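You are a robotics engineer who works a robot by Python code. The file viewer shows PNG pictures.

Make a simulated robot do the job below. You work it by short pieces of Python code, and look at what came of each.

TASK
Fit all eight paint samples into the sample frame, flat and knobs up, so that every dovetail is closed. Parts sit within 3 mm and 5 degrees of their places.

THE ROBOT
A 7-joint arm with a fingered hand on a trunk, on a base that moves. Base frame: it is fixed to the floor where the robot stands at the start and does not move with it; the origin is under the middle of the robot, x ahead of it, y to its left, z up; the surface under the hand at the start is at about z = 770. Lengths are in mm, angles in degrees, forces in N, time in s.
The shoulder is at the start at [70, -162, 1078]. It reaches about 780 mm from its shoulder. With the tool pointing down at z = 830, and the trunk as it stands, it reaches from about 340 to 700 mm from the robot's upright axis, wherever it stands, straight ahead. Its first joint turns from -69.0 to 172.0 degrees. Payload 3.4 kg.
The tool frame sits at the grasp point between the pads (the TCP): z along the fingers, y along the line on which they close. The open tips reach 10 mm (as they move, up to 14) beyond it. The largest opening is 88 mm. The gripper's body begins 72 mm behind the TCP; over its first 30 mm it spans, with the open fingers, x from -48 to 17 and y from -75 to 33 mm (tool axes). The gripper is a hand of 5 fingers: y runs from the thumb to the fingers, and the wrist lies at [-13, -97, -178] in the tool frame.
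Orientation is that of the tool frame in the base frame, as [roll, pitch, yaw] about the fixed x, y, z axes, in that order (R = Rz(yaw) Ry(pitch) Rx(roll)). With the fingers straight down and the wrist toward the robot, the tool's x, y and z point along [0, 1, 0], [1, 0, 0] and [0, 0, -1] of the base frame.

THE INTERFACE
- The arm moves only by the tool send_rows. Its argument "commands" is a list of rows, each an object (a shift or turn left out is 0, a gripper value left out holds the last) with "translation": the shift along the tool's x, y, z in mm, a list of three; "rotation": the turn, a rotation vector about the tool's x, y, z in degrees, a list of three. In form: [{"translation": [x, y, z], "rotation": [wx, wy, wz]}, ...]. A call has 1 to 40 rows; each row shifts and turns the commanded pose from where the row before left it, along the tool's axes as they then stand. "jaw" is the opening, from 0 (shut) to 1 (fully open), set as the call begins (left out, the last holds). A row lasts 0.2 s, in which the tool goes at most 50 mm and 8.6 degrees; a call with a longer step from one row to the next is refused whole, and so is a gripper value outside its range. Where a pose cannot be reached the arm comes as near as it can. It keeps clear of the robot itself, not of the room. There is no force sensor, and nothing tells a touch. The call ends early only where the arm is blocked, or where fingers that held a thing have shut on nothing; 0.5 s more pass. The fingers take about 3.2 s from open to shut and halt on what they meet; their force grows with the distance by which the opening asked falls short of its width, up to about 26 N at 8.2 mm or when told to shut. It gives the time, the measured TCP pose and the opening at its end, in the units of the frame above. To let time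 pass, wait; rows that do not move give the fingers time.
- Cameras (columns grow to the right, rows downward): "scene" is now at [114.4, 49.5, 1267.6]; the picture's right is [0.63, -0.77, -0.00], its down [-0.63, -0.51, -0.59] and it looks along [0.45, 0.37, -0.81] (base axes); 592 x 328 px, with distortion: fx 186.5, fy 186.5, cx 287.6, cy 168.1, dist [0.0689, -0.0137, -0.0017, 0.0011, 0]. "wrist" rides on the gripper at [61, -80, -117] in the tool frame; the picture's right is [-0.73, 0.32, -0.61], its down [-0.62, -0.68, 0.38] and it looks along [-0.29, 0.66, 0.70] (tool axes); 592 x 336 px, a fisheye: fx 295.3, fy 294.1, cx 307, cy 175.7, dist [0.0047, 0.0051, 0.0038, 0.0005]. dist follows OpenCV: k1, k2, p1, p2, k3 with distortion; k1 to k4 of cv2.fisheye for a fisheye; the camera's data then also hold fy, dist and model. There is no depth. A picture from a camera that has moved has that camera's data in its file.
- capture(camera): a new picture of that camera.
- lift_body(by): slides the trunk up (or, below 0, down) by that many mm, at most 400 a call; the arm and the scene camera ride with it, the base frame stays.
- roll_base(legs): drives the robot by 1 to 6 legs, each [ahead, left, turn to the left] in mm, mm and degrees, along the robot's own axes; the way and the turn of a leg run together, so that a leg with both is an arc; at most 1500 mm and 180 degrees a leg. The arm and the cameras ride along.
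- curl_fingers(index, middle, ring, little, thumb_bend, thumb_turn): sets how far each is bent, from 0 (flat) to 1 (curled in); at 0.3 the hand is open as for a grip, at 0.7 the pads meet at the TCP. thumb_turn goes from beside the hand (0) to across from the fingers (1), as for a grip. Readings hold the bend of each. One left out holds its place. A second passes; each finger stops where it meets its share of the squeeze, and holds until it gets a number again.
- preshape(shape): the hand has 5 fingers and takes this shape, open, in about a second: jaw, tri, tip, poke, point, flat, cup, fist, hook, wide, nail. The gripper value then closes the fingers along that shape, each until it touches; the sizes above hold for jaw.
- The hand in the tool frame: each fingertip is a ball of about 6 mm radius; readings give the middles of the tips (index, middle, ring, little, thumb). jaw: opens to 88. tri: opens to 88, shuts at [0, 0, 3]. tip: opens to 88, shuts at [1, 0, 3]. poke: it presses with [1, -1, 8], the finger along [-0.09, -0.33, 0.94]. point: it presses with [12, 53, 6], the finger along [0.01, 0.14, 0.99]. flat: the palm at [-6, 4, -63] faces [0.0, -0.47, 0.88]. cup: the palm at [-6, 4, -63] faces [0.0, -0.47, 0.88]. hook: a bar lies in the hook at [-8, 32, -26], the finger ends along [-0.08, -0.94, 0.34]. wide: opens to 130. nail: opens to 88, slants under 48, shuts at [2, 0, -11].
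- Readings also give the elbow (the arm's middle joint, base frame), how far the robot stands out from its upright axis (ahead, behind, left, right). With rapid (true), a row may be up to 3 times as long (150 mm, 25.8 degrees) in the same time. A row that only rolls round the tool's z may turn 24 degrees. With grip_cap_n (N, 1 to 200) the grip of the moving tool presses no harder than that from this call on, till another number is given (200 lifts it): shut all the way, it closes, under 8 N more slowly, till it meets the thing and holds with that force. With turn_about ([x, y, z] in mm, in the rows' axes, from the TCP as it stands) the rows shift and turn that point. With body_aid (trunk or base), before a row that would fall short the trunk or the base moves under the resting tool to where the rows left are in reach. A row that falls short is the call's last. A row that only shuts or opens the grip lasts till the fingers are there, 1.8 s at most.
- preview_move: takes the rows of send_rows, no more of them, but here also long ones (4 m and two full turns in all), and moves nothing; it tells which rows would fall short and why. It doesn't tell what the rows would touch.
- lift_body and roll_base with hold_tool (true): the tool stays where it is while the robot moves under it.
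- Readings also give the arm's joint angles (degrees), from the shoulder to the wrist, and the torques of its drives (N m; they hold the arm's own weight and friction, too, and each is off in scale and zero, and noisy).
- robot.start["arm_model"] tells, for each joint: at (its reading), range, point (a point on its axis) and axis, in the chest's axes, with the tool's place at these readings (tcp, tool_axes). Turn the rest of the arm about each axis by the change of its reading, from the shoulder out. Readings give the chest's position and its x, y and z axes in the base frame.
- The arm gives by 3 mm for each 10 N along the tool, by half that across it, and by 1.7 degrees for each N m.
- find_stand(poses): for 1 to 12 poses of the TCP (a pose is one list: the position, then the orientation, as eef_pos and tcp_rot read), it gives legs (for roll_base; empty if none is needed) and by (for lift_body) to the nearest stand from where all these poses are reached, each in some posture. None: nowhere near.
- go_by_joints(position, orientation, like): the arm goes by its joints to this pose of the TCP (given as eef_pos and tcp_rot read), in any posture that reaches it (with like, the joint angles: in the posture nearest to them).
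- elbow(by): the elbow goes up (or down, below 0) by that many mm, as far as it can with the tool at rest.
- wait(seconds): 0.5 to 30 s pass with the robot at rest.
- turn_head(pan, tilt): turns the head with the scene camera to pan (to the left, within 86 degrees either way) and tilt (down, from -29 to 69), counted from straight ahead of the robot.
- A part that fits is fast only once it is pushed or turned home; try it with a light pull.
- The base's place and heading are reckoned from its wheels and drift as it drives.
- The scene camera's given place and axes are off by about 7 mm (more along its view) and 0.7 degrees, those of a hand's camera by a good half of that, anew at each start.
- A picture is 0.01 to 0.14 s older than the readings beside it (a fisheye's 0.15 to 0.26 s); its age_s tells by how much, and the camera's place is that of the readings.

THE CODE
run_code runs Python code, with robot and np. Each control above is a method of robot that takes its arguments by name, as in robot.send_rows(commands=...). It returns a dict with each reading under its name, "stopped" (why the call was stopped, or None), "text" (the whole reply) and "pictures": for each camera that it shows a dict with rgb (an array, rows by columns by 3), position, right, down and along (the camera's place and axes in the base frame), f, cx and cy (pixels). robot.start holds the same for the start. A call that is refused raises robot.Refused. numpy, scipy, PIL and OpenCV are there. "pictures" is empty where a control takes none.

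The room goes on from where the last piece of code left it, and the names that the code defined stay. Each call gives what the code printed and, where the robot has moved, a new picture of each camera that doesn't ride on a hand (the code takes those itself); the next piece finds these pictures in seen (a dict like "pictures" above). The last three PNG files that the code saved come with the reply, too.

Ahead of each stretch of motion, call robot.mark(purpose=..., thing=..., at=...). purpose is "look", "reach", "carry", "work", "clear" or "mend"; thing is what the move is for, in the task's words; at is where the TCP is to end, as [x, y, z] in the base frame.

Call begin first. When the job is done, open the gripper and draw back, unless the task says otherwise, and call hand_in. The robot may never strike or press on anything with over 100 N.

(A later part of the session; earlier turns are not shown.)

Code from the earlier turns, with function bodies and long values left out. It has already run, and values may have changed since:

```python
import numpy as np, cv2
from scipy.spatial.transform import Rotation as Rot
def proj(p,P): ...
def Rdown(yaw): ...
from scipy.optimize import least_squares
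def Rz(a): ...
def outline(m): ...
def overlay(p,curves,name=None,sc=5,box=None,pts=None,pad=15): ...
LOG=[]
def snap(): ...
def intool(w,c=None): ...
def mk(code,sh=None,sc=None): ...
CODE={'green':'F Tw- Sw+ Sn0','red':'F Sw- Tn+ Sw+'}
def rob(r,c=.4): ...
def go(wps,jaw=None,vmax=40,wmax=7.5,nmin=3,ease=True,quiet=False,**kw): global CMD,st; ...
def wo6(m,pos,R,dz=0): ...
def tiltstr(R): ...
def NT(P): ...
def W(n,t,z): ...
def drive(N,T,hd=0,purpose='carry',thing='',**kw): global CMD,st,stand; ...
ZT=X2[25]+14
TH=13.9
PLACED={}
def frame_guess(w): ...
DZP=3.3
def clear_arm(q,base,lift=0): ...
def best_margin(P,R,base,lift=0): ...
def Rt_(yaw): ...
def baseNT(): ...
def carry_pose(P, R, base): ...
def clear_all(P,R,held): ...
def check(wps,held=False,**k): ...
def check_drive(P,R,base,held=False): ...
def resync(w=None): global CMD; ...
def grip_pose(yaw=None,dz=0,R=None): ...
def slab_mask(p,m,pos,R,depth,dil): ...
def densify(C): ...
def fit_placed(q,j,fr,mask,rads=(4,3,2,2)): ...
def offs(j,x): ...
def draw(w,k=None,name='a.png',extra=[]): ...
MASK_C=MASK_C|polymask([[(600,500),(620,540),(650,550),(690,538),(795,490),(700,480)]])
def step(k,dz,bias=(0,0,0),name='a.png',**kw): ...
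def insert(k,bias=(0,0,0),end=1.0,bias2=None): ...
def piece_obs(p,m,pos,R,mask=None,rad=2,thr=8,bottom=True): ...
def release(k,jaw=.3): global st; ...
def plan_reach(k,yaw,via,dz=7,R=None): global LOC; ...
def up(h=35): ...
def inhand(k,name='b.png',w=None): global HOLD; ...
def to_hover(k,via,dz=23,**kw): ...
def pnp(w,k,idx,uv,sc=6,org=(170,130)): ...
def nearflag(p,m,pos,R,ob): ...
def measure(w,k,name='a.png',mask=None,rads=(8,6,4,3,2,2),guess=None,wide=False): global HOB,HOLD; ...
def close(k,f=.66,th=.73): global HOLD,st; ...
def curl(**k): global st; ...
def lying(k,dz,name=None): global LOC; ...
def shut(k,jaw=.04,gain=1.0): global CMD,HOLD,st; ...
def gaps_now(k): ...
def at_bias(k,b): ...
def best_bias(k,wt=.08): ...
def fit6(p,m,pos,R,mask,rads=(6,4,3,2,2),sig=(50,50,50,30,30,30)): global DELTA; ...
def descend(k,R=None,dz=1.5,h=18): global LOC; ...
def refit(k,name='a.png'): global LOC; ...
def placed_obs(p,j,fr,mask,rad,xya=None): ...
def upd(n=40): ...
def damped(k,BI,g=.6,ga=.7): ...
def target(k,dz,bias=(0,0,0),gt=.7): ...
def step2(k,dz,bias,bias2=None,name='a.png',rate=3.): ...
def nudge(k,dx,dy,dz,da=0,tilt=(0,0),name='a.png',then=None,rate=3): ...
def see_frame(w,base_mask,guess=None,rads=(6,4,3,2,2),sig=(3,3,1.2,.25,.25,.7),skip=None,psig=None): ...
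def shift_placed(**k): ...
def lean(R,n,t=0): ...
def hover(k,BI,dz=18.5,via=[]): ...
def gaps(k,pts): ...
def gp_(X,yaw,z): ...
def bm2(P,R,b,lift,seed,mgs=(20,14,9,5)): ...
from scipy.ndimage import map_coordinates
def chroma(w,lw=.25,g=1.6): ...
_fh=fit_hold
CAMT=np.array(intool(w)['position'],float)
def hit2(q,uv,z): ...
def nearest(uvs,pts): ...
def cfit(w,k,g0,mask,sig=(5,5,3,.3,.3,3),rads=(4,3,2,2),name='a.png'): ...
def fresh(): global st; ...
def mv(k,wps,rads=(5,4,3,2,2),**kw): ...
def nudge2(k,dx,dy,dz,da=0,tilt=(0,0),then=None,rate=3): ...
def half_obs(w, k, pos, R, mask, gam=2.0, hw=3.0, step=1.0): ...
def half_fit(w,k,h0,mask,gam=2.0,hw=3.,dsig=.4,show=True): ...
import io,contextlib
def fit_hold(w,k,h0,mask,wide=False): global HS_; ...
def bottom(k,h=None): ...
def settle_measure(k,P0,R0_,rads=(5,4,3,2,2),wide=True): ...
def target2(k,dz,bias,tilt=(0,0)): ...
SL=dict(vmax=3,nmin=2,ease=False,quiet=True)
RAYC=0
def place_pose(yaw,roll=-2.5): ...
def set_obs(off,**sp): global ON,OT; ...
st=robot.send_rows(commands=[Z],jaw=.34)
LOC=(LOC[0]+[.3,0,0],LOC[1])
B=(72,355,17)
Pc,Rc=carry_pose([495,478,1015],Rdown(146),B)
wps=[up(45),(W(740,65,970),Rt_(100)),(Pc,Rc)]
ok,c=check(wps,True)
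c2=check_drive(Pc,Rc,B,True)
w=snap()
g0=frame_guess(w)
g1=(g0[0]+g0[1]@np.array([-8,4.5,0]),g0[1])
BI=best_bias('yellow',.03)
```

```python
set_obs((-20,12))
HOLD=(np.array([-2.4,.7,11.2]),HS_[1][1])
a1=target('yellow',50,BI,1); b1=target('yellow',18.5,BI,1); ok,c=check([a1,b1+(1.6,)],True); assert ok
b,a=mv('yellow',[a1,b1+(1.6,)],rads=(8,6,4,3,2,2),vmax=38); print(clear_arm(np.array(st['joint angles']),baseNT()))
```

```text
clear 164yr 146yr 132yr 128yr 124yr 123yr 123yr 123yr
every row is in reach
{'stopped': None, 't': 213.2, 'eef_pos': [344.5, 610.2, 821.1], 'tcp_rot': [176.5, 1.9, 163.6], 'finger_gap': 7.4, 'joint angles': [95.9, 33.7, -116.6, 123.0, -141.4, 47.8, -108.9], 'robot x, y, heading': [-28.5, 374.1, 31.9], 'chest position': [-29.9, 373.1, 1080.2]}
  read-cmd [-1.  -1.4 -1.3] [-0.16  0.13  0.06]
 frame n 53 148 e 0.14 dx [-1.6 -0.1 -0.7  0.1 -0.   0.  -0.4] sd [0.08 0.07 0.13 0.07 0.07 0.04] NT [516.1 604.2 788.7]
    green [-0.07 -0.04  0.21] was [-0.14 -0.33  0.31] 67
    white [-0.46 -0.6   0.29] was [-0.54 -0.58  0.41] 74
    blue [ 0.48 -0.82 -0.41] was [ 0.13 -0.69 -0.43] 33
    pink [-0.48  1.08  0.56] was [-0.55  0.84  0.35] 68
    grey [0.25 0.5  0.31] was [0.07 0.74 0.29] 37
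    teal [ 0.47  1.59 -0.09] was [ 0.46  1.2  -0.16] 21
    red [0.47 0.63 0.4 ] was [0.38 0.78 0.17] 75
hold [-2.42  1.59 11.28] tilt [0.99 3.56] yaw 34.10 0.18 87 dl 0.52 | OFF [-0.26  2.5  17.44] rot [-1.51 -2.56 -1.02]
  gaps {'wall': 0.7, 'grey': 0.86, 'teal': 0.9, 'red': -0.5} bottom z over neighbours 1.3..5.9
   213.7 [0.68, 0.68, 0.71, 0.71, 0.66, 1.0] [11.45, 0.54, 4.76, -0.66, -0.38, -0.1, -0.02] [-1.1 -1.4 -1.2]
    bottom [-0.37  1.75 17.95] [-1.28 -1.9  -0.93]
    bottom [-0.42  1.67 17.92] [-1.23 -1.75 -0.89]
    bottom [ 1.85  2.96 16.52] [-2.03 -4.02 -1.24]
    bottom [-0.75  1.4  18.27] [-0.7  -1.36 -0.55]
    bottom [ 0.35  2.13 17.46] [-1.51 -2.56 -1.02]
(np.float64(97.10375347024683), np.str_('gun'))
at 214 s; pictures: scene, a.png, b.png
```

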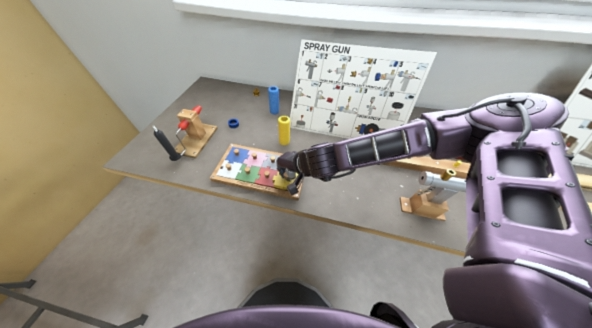

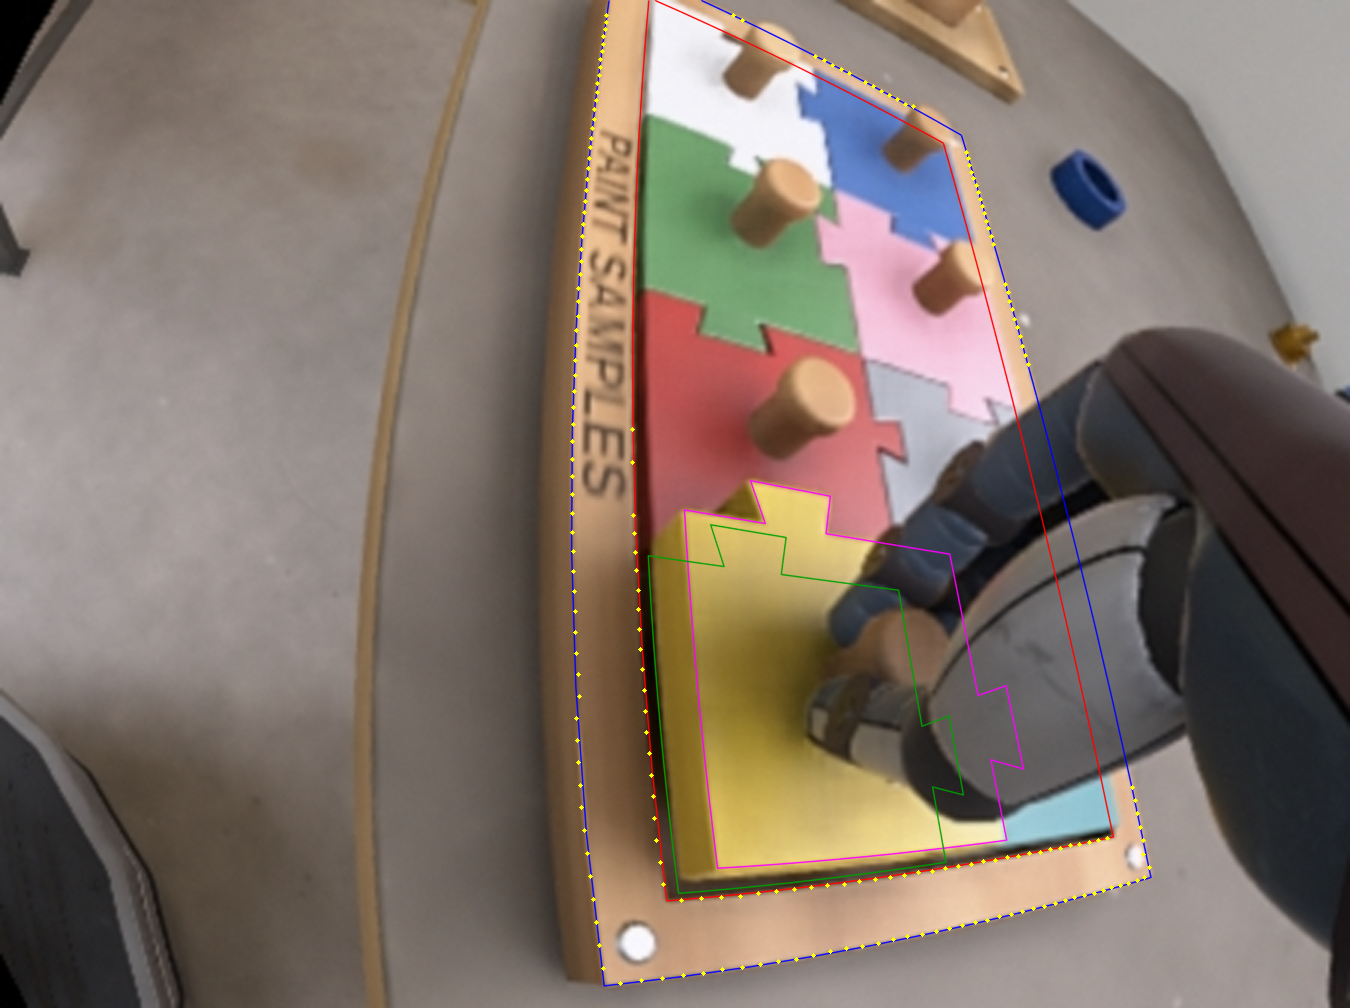

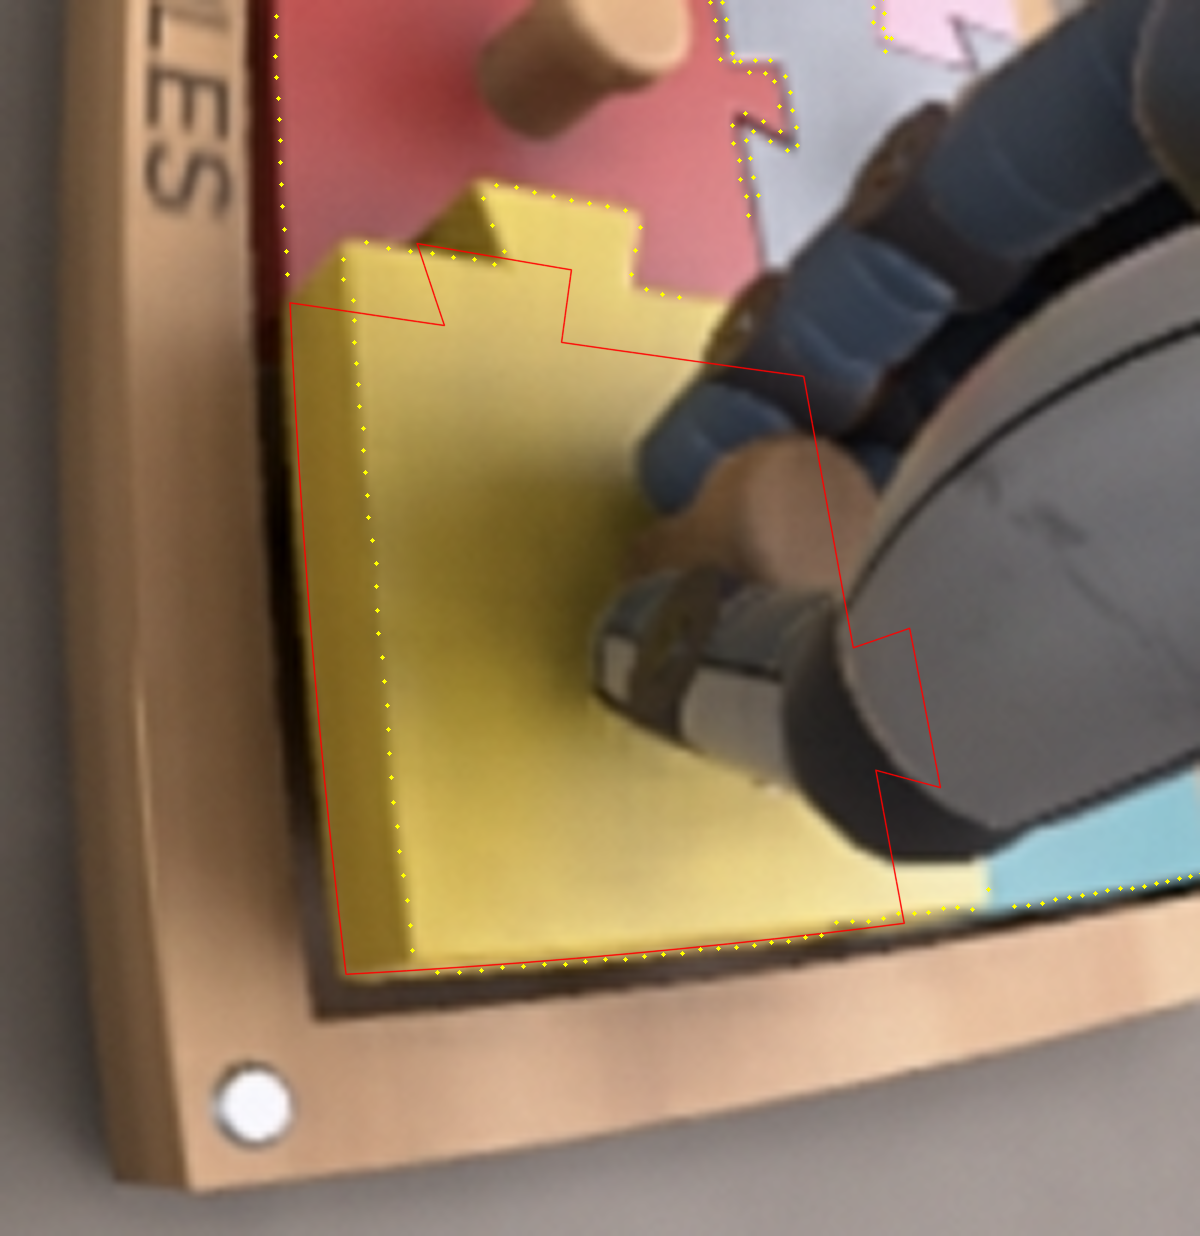

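```python
H_=32.1
SEG=[((29.5,-H_,0),(20,-H_,0),(0,-1,0),0),((15,-41.1,0),(1,-41.1,0),(0,-1,0),0),((-.97,-39.1,0),(.37,-34.1,0),(-1,0,0),0),((-1.5,-H_,0),(-12,-H_,0),(0,-1,0),0),
 ((16.85,-39.1,0),(15.45,-34.1,0),(1,0,0),1),((H_,-29,0),(H_,29,0),(1,0,0),1),((H_,-29,-TH),(H_,29,-TH),(1,0,0),0),((29,H_,-TH),(-15,H_,-TH),(0,1,0),2),
 ((-H_,28.6,0),(-H_,30.2,0),(-1,0,0),0),((H_,-H_,-3),(H_,-H_,-11),(.7,-.7,0),0),((17.4,-41.1,-3),(17.4,-41.1,-9),(.7,-.7,0),0)]
def yfit(w,h0,gam=1.5,hw=2.5,show=True):
    q=intool(w); P=[];T=[];N=[];F=[];I=[]
    for i,(a,b,n,f) in enumerate(SEG):
        a=np.array(a,float); b=np.array(b,float); k=max(5,int(np.linalg.norm(b-a)/2)); P+=list(np.linspace(a,b,k)); T+=[(b-a)/np.linalg.norm(b-a)]*k; N+=[n]*k; F+=[f]*k; I+=[i]*k
    P,T,N,F,I=map(np.array,(P,T,N,F,I)); x=np.zeros(8); un=lambda x:(h0[0]+x[:3],Rot.from_rotvec(x[3:6],degrees=True).as_matrix()@h0[1]); im=(w['rgb']/255.)**gam
    for it in range(4):
        pos,R=un(x); Pw=P@R.T+pos; uv=proj(q,Pw); t=proj(q,Pw+.3*T@R.T)-uv; t/=np.linalg.norm(t,axis=1)[:,None]; n=np.c_[t[:,1],-t[:,0]]; n*=np.sign(((proj(q,Pw+.3*N@R.T)-uv)*n).sum(1))[:,None]
        ds=np.arange(-hw-1,hw+1.01,.25); g=uv[:,None]+ds[None,:,None]*n[:,None]; pr=np.stack([map_coordinates(im[...,c],[g[...,1],g[...,0]],order=1,mode='nearest') for c in range(3)],-1)
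        ci=pr[:,ds<=-hw].mean(1); co=pr[:,ds>=hw].mean(1); dc=ci-co; f=((pr-co[:,None])*dc[:,None]).sum(2)/(dc**2).sum(1)[:,None]; sel=np.abs(ds)<=hw
        me=uv+(np.trapezoid(f[:,sel],ds[sel],axis=1)-hw)[:,None]*n
        rs=lambda x:((proj(q,P@un(x)[1].T+un(x)[0])-me)*n).sum(1)+(F==1)*x[6]+(F==2)*x[7]
        x=least_squares(lambda x:np.r_[rob(rs(x),.6)/.6,(x[6]+.3)/.3,(x[7]+.1)/.15],x).x
    h=un(x); print('yfit',h[0].round(2),tiltstr(h[1]),x[6:].round(2),'e %.2f'%np.median(np.abs(rs(x))),'bottom',*[v.round(2) for v in bottom('yellow',h)])
    if show: print('    ',{int(i):round(float(rs(x)[I==i].mean()),2) for i in np.unique(I)})
    return h,me
wh=LOG[-2]; w=LOG[-1]; h0=HS_[0]
for ww in (wh,w):
    for gam in (1,2.2): h,me=yfit(ww,h0,gam)
m=mk(CODE['yellow']); overlay(intool(w),[wo6(m,*h),wo6(m,*h,-TH)],'a.png',9,(205,150,350,310),pts=me)
```

```text
yfit [-2.14  1.03 10.79] tilt [0.12 3.46] yaw 35.01 [-0.64 -0.18] e 0.19 bottom [-0.39  1.96 17.89] [-0.95 -1.88 -0.06]
     {0: 0.06, 1: 0.08, 2: -0.37, 3: 0.09, 4: -0.89, 5: 0.37, 6: -0.14, 7: 0.01, 8: -0.43, 9: 0.16, 10: -0.14}
yfit [-1.95  1.11 10.92] tilt [0.19 3.97] yaw 34.87 [-0.75 -0.2 ] e 0.23 bottom [-0.55  2.03 17.76] [-1.41 -1.65 -0.2 ]
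     {0: 0.13, 1: 0.03, 2: -0.75, 3: 0.33, 4: -0.55, 5: 0.06, 6: -0.18, 7: -0.3, 8: -0.57, 9: 0.22, 10: -0.07}
yfit [-1.86  0.64 10.53] tilt [0.5  3.52] yaw 34.37 [-0.52 -0.19] e 0.17 bottom [-0.79  1.72 18.11] [-1.21 -2.17 -0.73]
     {0: -0.1, 1: -0.0, 2: -0.8, 3: 0.12, 4: -0.43, 5: 0.1, 6: -0.15, 7: -0.0, 8: -0.26, 9: -0.02, 10: 0.13}
yfit [-2.    1.11 11.07] tilt [0.69 3.49] yaw 34.32 [-0.49 -0.17] e 0.14 bottom [-0.33  2.03 17.61] [-1.28 -2.35 -0.78]
     {0: 0.01, 1: 0.09, 2: -0.75, 3: 0.22, 4: -0.24, 5: 0.09, 6: -0.08, 7: -0.11, 8: -0.22, 9: -0.06, 10: -0.19}
at 214 s; pictures: a.png
```

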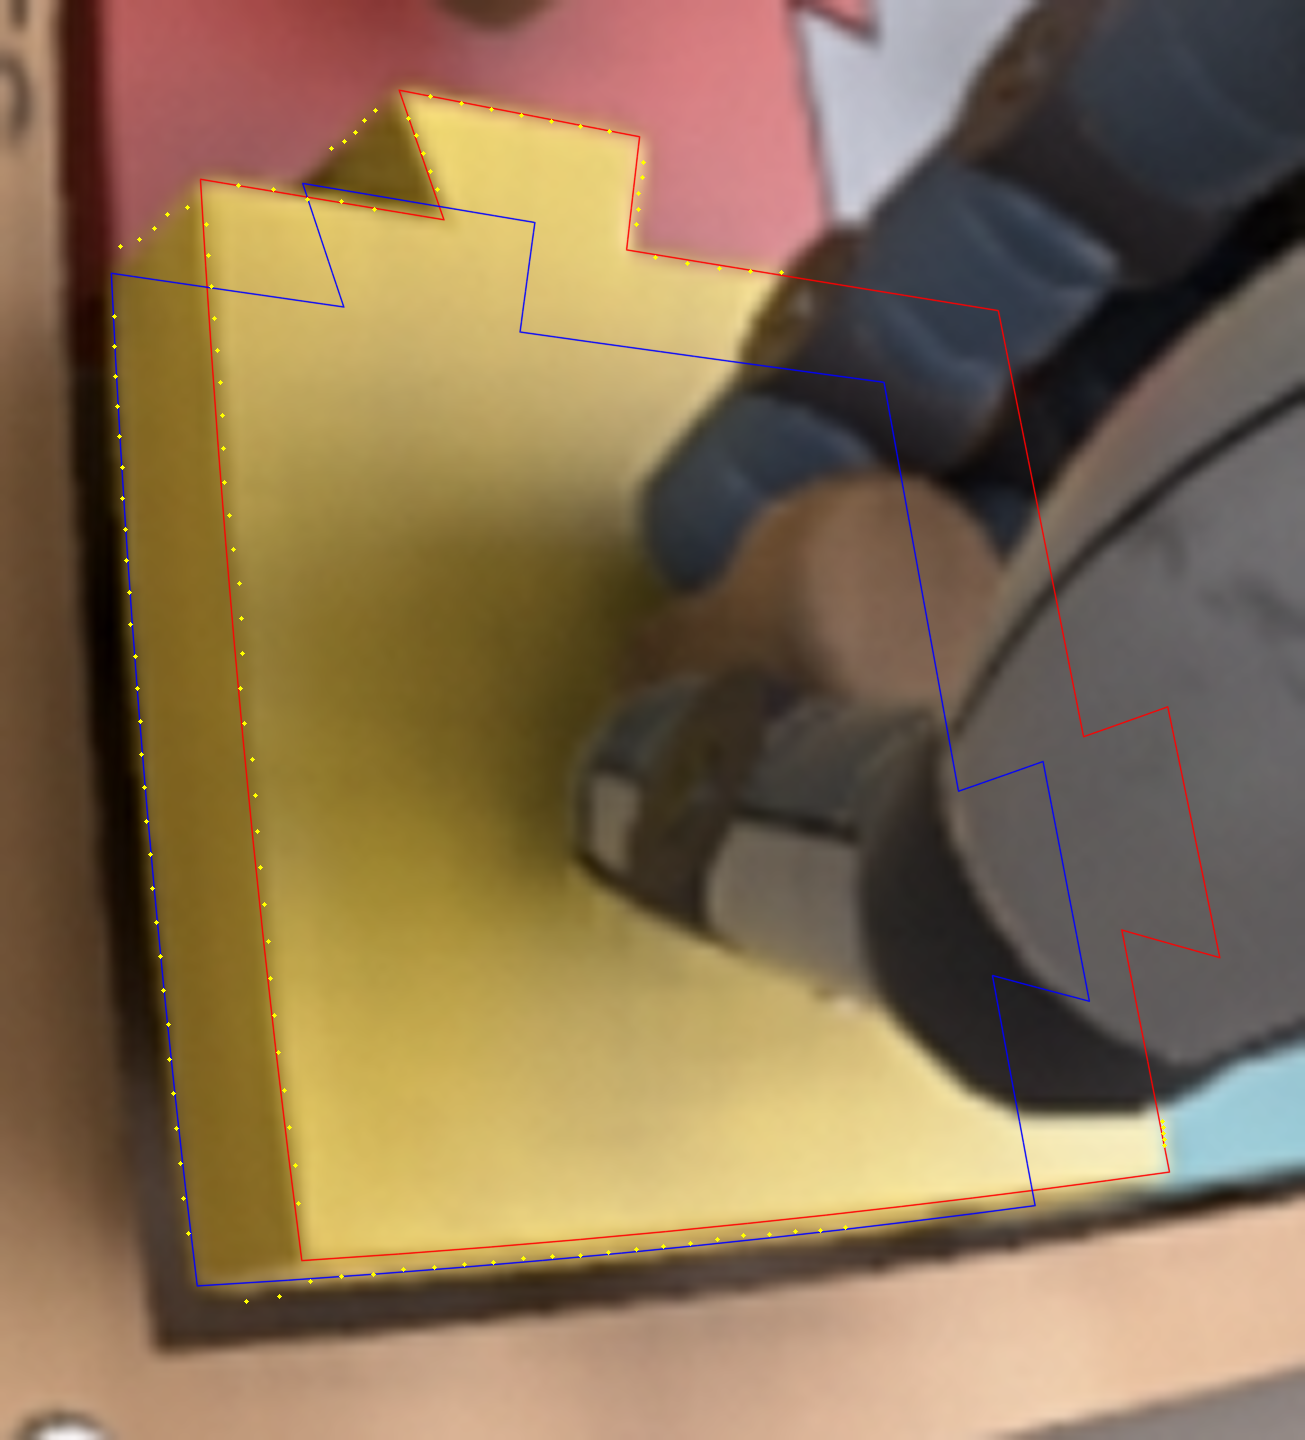

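```python
def fit_hold(w,k,h0,mask,wide=False):
    global HS_
    pos,Rp,e,ob=_fh(w,k,h0,mask,wide)
    with contextlib.redirect_stdout(io.StringIO()):
        hs=[yfit(w,(pos,Rp),g)[0] for g in (1,2.2)]+[half_fit(w,k,(pos,Rp),mask,1.6,2.5)[0]]
    HS_=hs+[(pos,Rp)]; p=np.mean([h[0] for h in hs],0)
    return CAMT+(p-CAMT)*(1+RAYC/127.),Rot.from_matrix([h[1] for h in hs]).mean().as_matrix(),e,ob
HOLD=fit_hold(w,'yellow',h,MASK_C)[:2]; print(bottom('yellow'))
BOTTOM=False; DPRI=(-.2,.3); PSIG=.25
T_=((.45,1.05,.15),(-.3,-.3))
b,a=mv('yellow',[target2('yellow',17.3,*T_)+(1,),target2('yellow',15.4,*T_)+(1,)],**SL)
```

```text
(array([-0.49130416,  1.82933975, 17.86635076]), array([-1.24118998, -2.10540756, -0.80040165]))
 frame n 55 155 e 0.13 dx [ 0.4 -0.1  1.3  0.1  0.1 -0.1 -0.4] sd [0.07 0.06 0.12 0.07 0.07 0.04] NT [516.5 604.5 788. ]
    green [-0.05 -0.1   0.19] was [-0.14 -0.33  0.31] 64
    white [-0.4  -0.62  0.3 ] was [-0.54 -0.58  0.41] 73
    blue [ 0.4  -0.78 -0.45] was [ 0.13 -0.69 -0.43] 34
    pink [-0.45  1.    0.43] was [-0.55  0.84  0.35] 68
    grey [0.23 0.55 0.27] was [0.07 0.74 0.29] 36
    teal [ 0.42  1.57 -0.11] was [ 0.46  1.2  -0.16] 22
    red [0.41 0.57 0.35] was [0.38 0.78 0.17] 74
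hold [-2.13  0.97 11.01] tilt [0.47 3.36] yaw 34.40 0.15 62 dl -0.16 | OFF [ 0.85  1.06 16.61] rot [-0.03 -0.52  0.05]
  gaps {'wall': 1.85, 'grey': 1.14, 'teal': 0.73, 'red': 0.8} bottom z over neighbours 2.4..3.1
   214.8 [0.68, 0.68, 0.71, 0.71, 0.66, 1.0] [11.17, 0.05, 4.91, -0.91, -0.39, -0.13, -0.1] [ 0.2 -0.2 -0.2]
    bottom [ 0.68  0.91 16.92] [-0.05 -0.65  0.08]
    bottom [ 1.02  1.15 16.54] [-0.13 -0.72  0.05]
    bottom [ 1.24  1.1  16.37] [ 0.1  -0.2   0.01]
    bottom [ 1.28  1.07 16.5 ] [-0.55 -0.5  -0.33]
    bottom [ 0.98  1.05 16.61] [-0.03 -0.52  0.05]
at 215 s; pictures: scene, a.png, b.png
```

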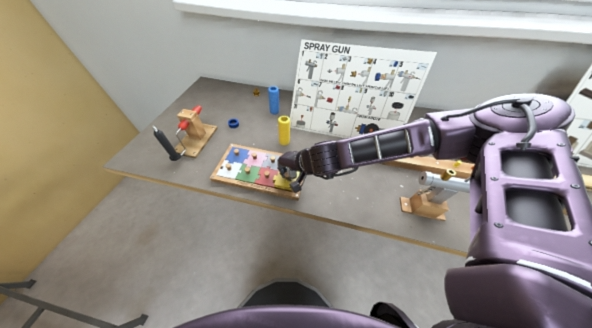

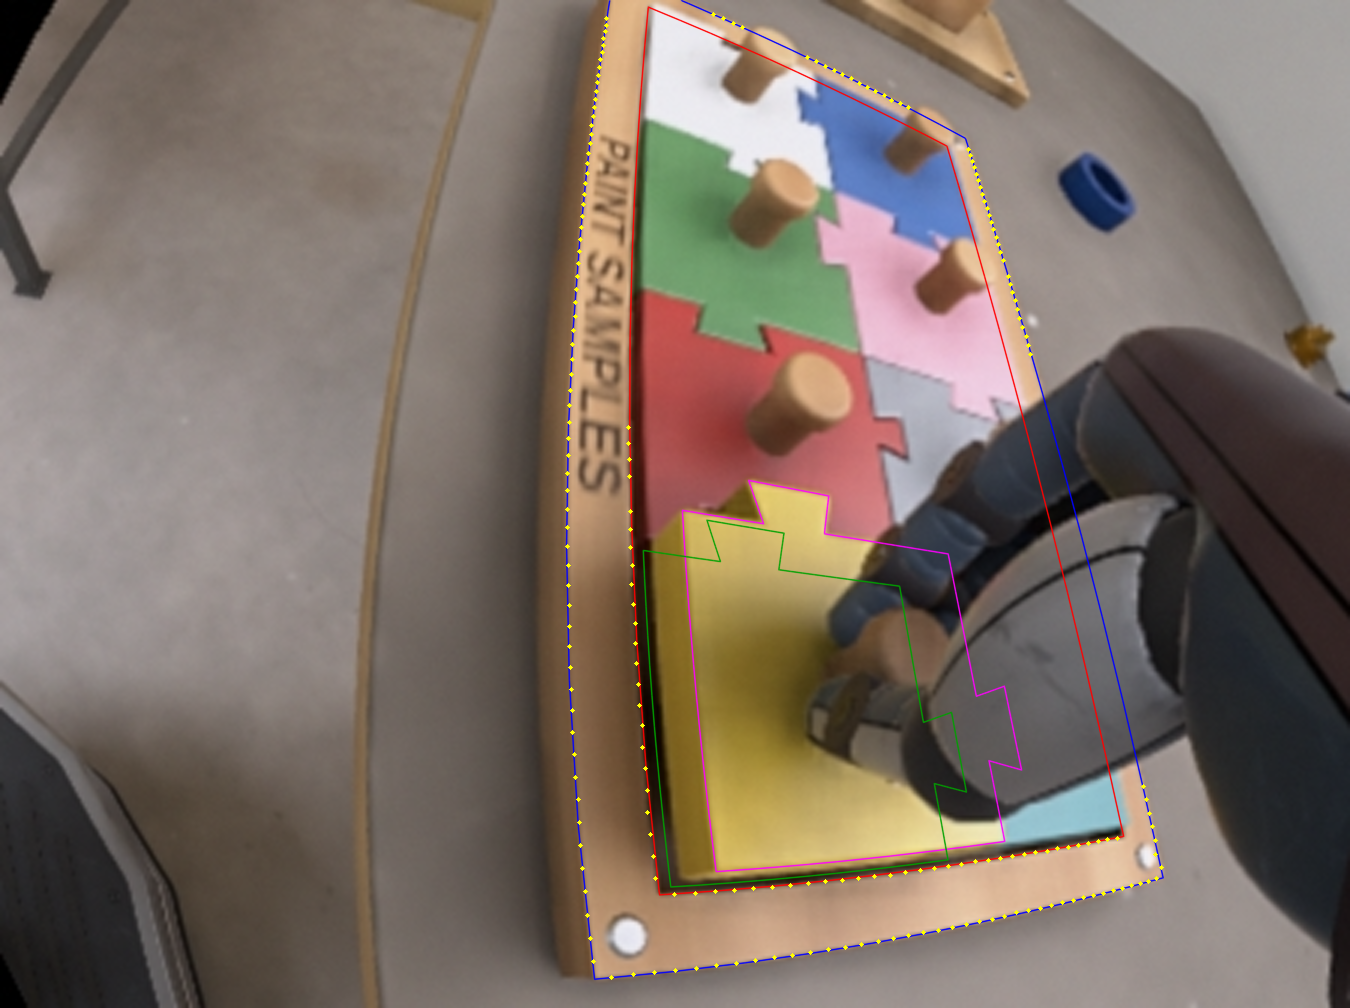

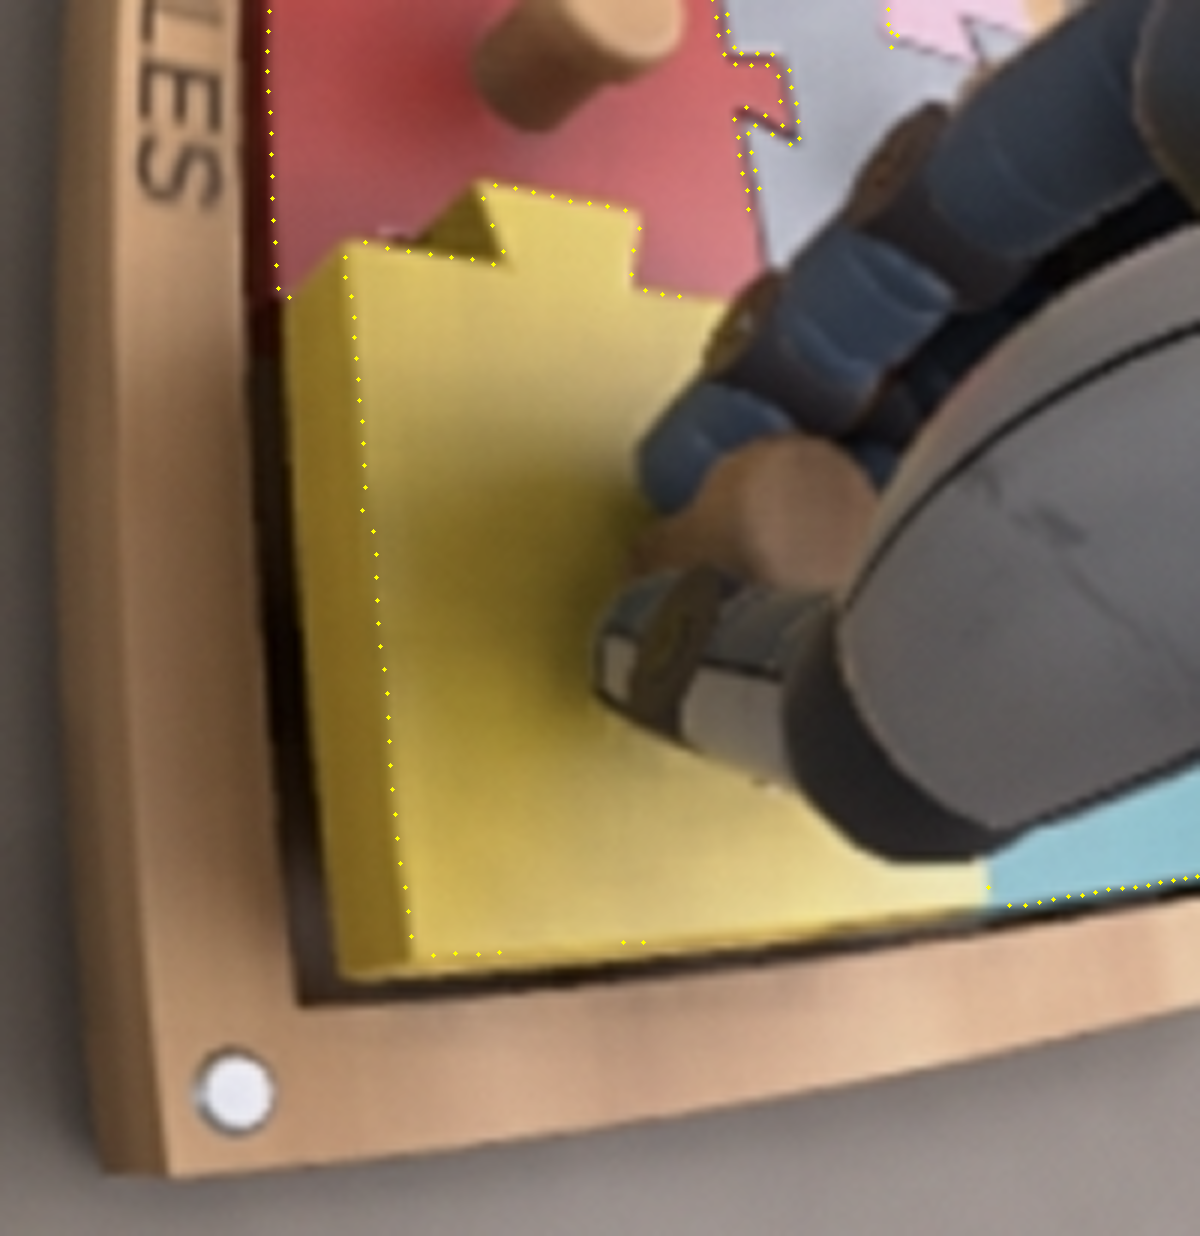

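```python
b,a=nudge2('yellow',-.5,-.1,-1.5,.2,then=(0,0,-3.2))
```

```text
frame n 52 148 e 0.13 dx [-0.9 -0.1  0.5  0.1  0.   0.2 -0.3] sd [0.07 0.07 0.12 0.07 0.07 0.04] NT [517.1 604.1 788.3]
    green [-0.   -0.11  0.25] was [-0.14 -0.33  0.31] 62
    white [-0.48 -0.62  0.38] was [-0.54 -0.58  0.41] 73
    blue [ 0.36 -0.76 -0.45] was [ 0.13 -0.69 -0.43] 32
    pink [-0.4   0.98  0.43] was [-0.55  0.84  0.35] 68
    grey [0.18 0.63 0.28] was [0.07 0.74 0.29] 33
    teal [ 0.43  1.61 -0.14] was [ 0.46  1.2  -0.16] 25
    red [0.46 0.54 0.37] was [0.38 0.78 0.17] 71
hold [-2.21  1.1  10.94] tilt [0.92 3.11] yaw 33.85 0.15 59 dl -0.12 | OFF [ 0.24  1.49 12.53] rot [-0.01 -1.01 -0.02]
  gaps {'wall': 1.38, 'grey': 1.26, 'teal': 1.01, 'red': 0.54} bottom z over neighbours -1.9..-0.6
   216.2 [0.7, 0.67, 0.71, 0.71, 0.66, 1.0] [11.21, -0.06, 5.29, -0.41, -0.31, -0.17, -0.07] [ 0.4 -0.  -0.3]
    bottom [ 0.44  1.47 12.64] [ 0.22 -1.14  0.09]
    bottom [ 0.82  1.8  12.07] [ 0.03 -1.31  0.01]
    bottom [ 0.2   1.18 12.87] [-0.28 -0.57 -0.16]
    bottom [ 0.44  1.38 12.52] [-0.29 -0.77 -0.18]
    bottom [ 0.49  1.49 12.53] [-0.01 -1.01 -0.02]
at 216 s; pictures: scene, a.png, b.png
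```

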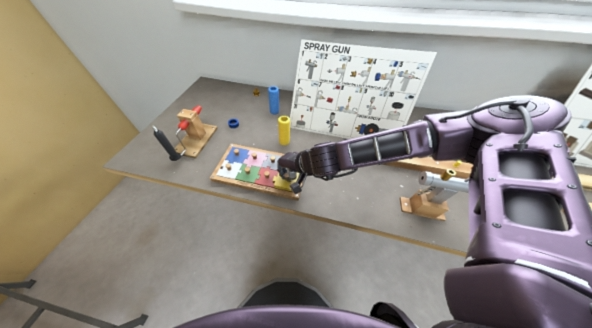

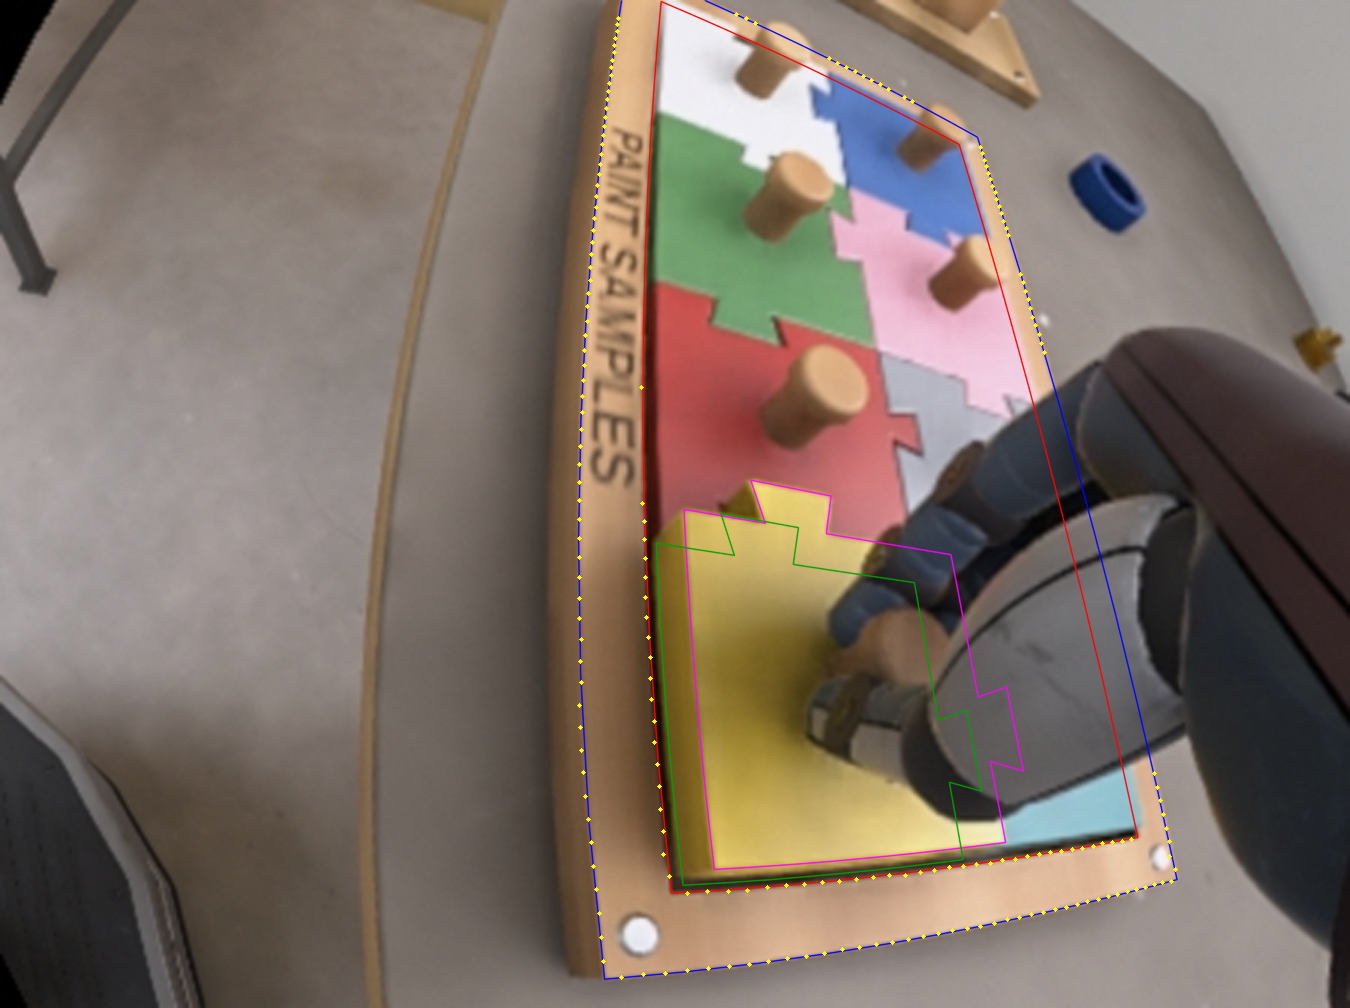

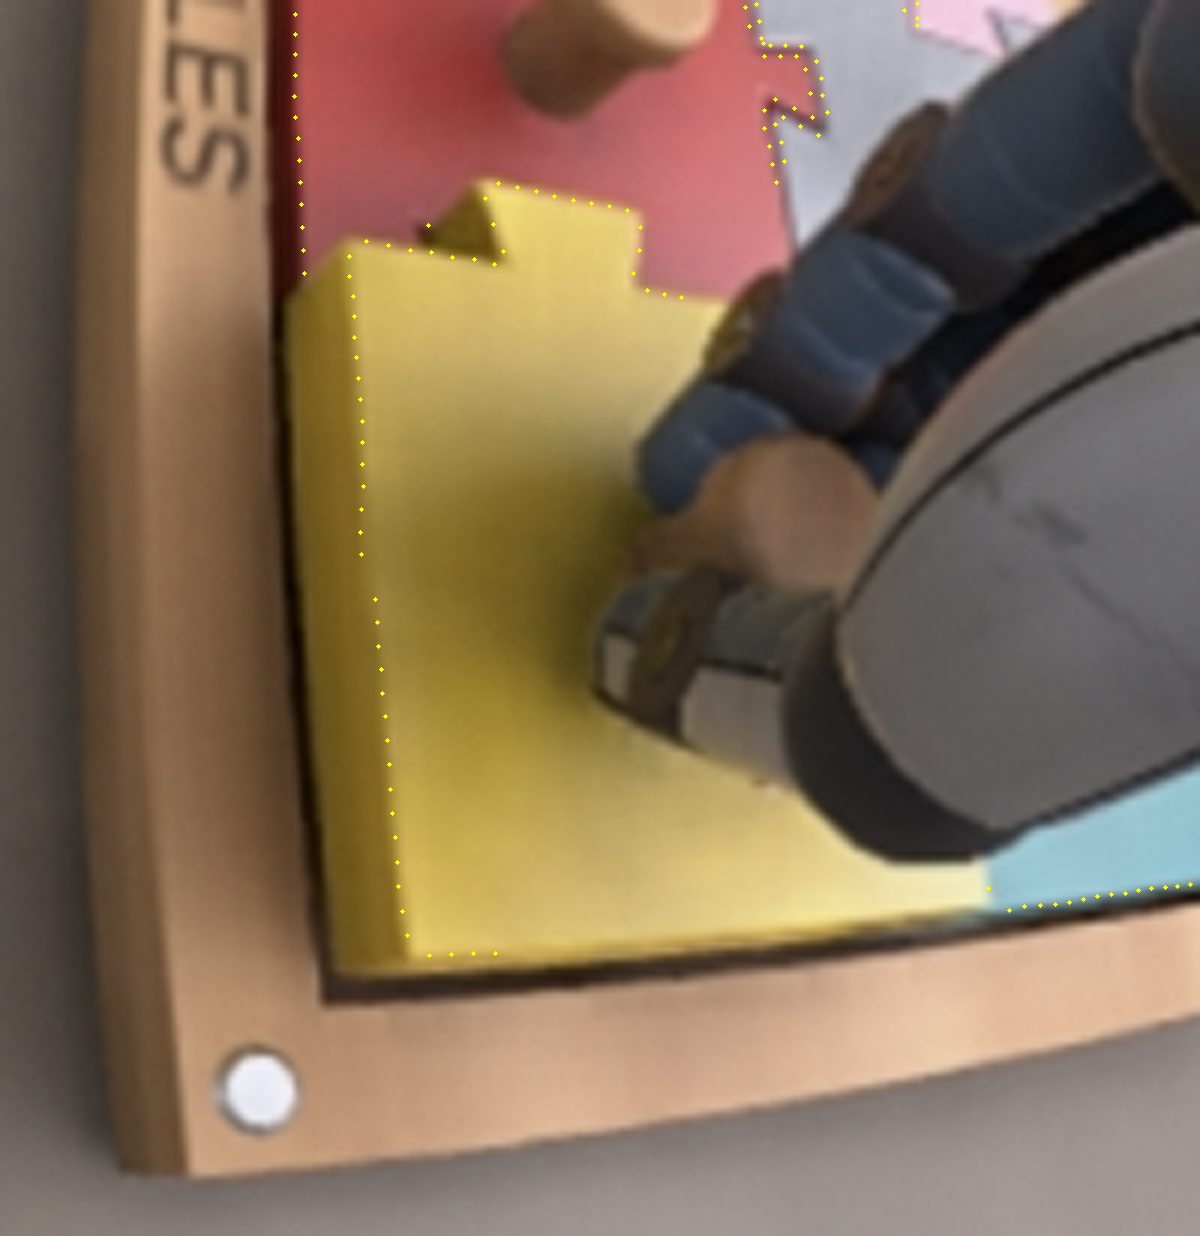

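```python
HY=HOLD
def fit_hold(w,k,h0,mask,wide=False):
    global HS_
    pos,Rp,e,ob=_fh(w,k,h0,mask,wide)
    with contextlib.redirect_stdout(io.StringIO()): hs=[half_fit(w,k,(pos,Rp),mask,1.6,2.5)[0],(pos,Rp)]
    HS_=hs; return np.mean([h[0] for h in hs],0),Rot.from_matrix([h[1] for h in hs]).mean().as_matrix(),e,ob
b,a=nudge2('yellow',0,-.3,-1.5,0,then=(0,0,-3))
```

```text
frame n 41 145 e 0.17 dx [ 0.3 -0.1 -0.2  0.1  0.   0.1 -0.3] sd [0.07 0.07 0.12 0.07 0.07 0.04] NT [516.1 603.8 788.8]
    green [-0.09 -0.05  0.24] was [-0.14 -0.33  0.31] 61
    white [-0.55 -0.66  0.42] was [-0.54 -0.58  0.41] 69
    blue [ 0.42 -0.83 -0.42] was [ 0.13 -0.69 -0.43] 35
    pink [-0.43  1.06  0.45] was [-0.55  0.84  0.35] 65
    grey [0.11 0.61 0.32] was [0.07 0.74 0.29] 33
    teal [ 0.5   0.75 -0.06] was [ 0.46  1.2  -0.16] 29
    red [0.25 0.63 0.58] was [0.38 0.78 0.17] 72
hold [-3.51  0.93 12.74] tilt [-4.66 -0.24] yaw 33.47 0.15 86 dl -0.10 | OFF [1.42 0.08 6.04] rot [ 5.89  1.79 -0.23]
  gaps {'wall': 1.72, 'grey': 0.88, 'teal': 0.81, 'red': 0.61} bottom z over neighbours -12.1..-3.0
   217.9 [0.7, 0.66, 0.71, 0.71, 0.67, 1.0] [11.65, 0.15, 4.64, -0.2, -0.29, -0.05, -0.05] [-0.1  0.1  0.1]
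    bottom [1.37 2.09 5.15] [6.96 2.38 0.25]
    bottom [0.6  0.93 7.1 ] [ 4.82  1.2  -0.7 ]
    bottom [0.98 1.51 6.12] [ 5.89  1.79 -0.23]
at 218 s; pictures: scene, a.png, b.png
```

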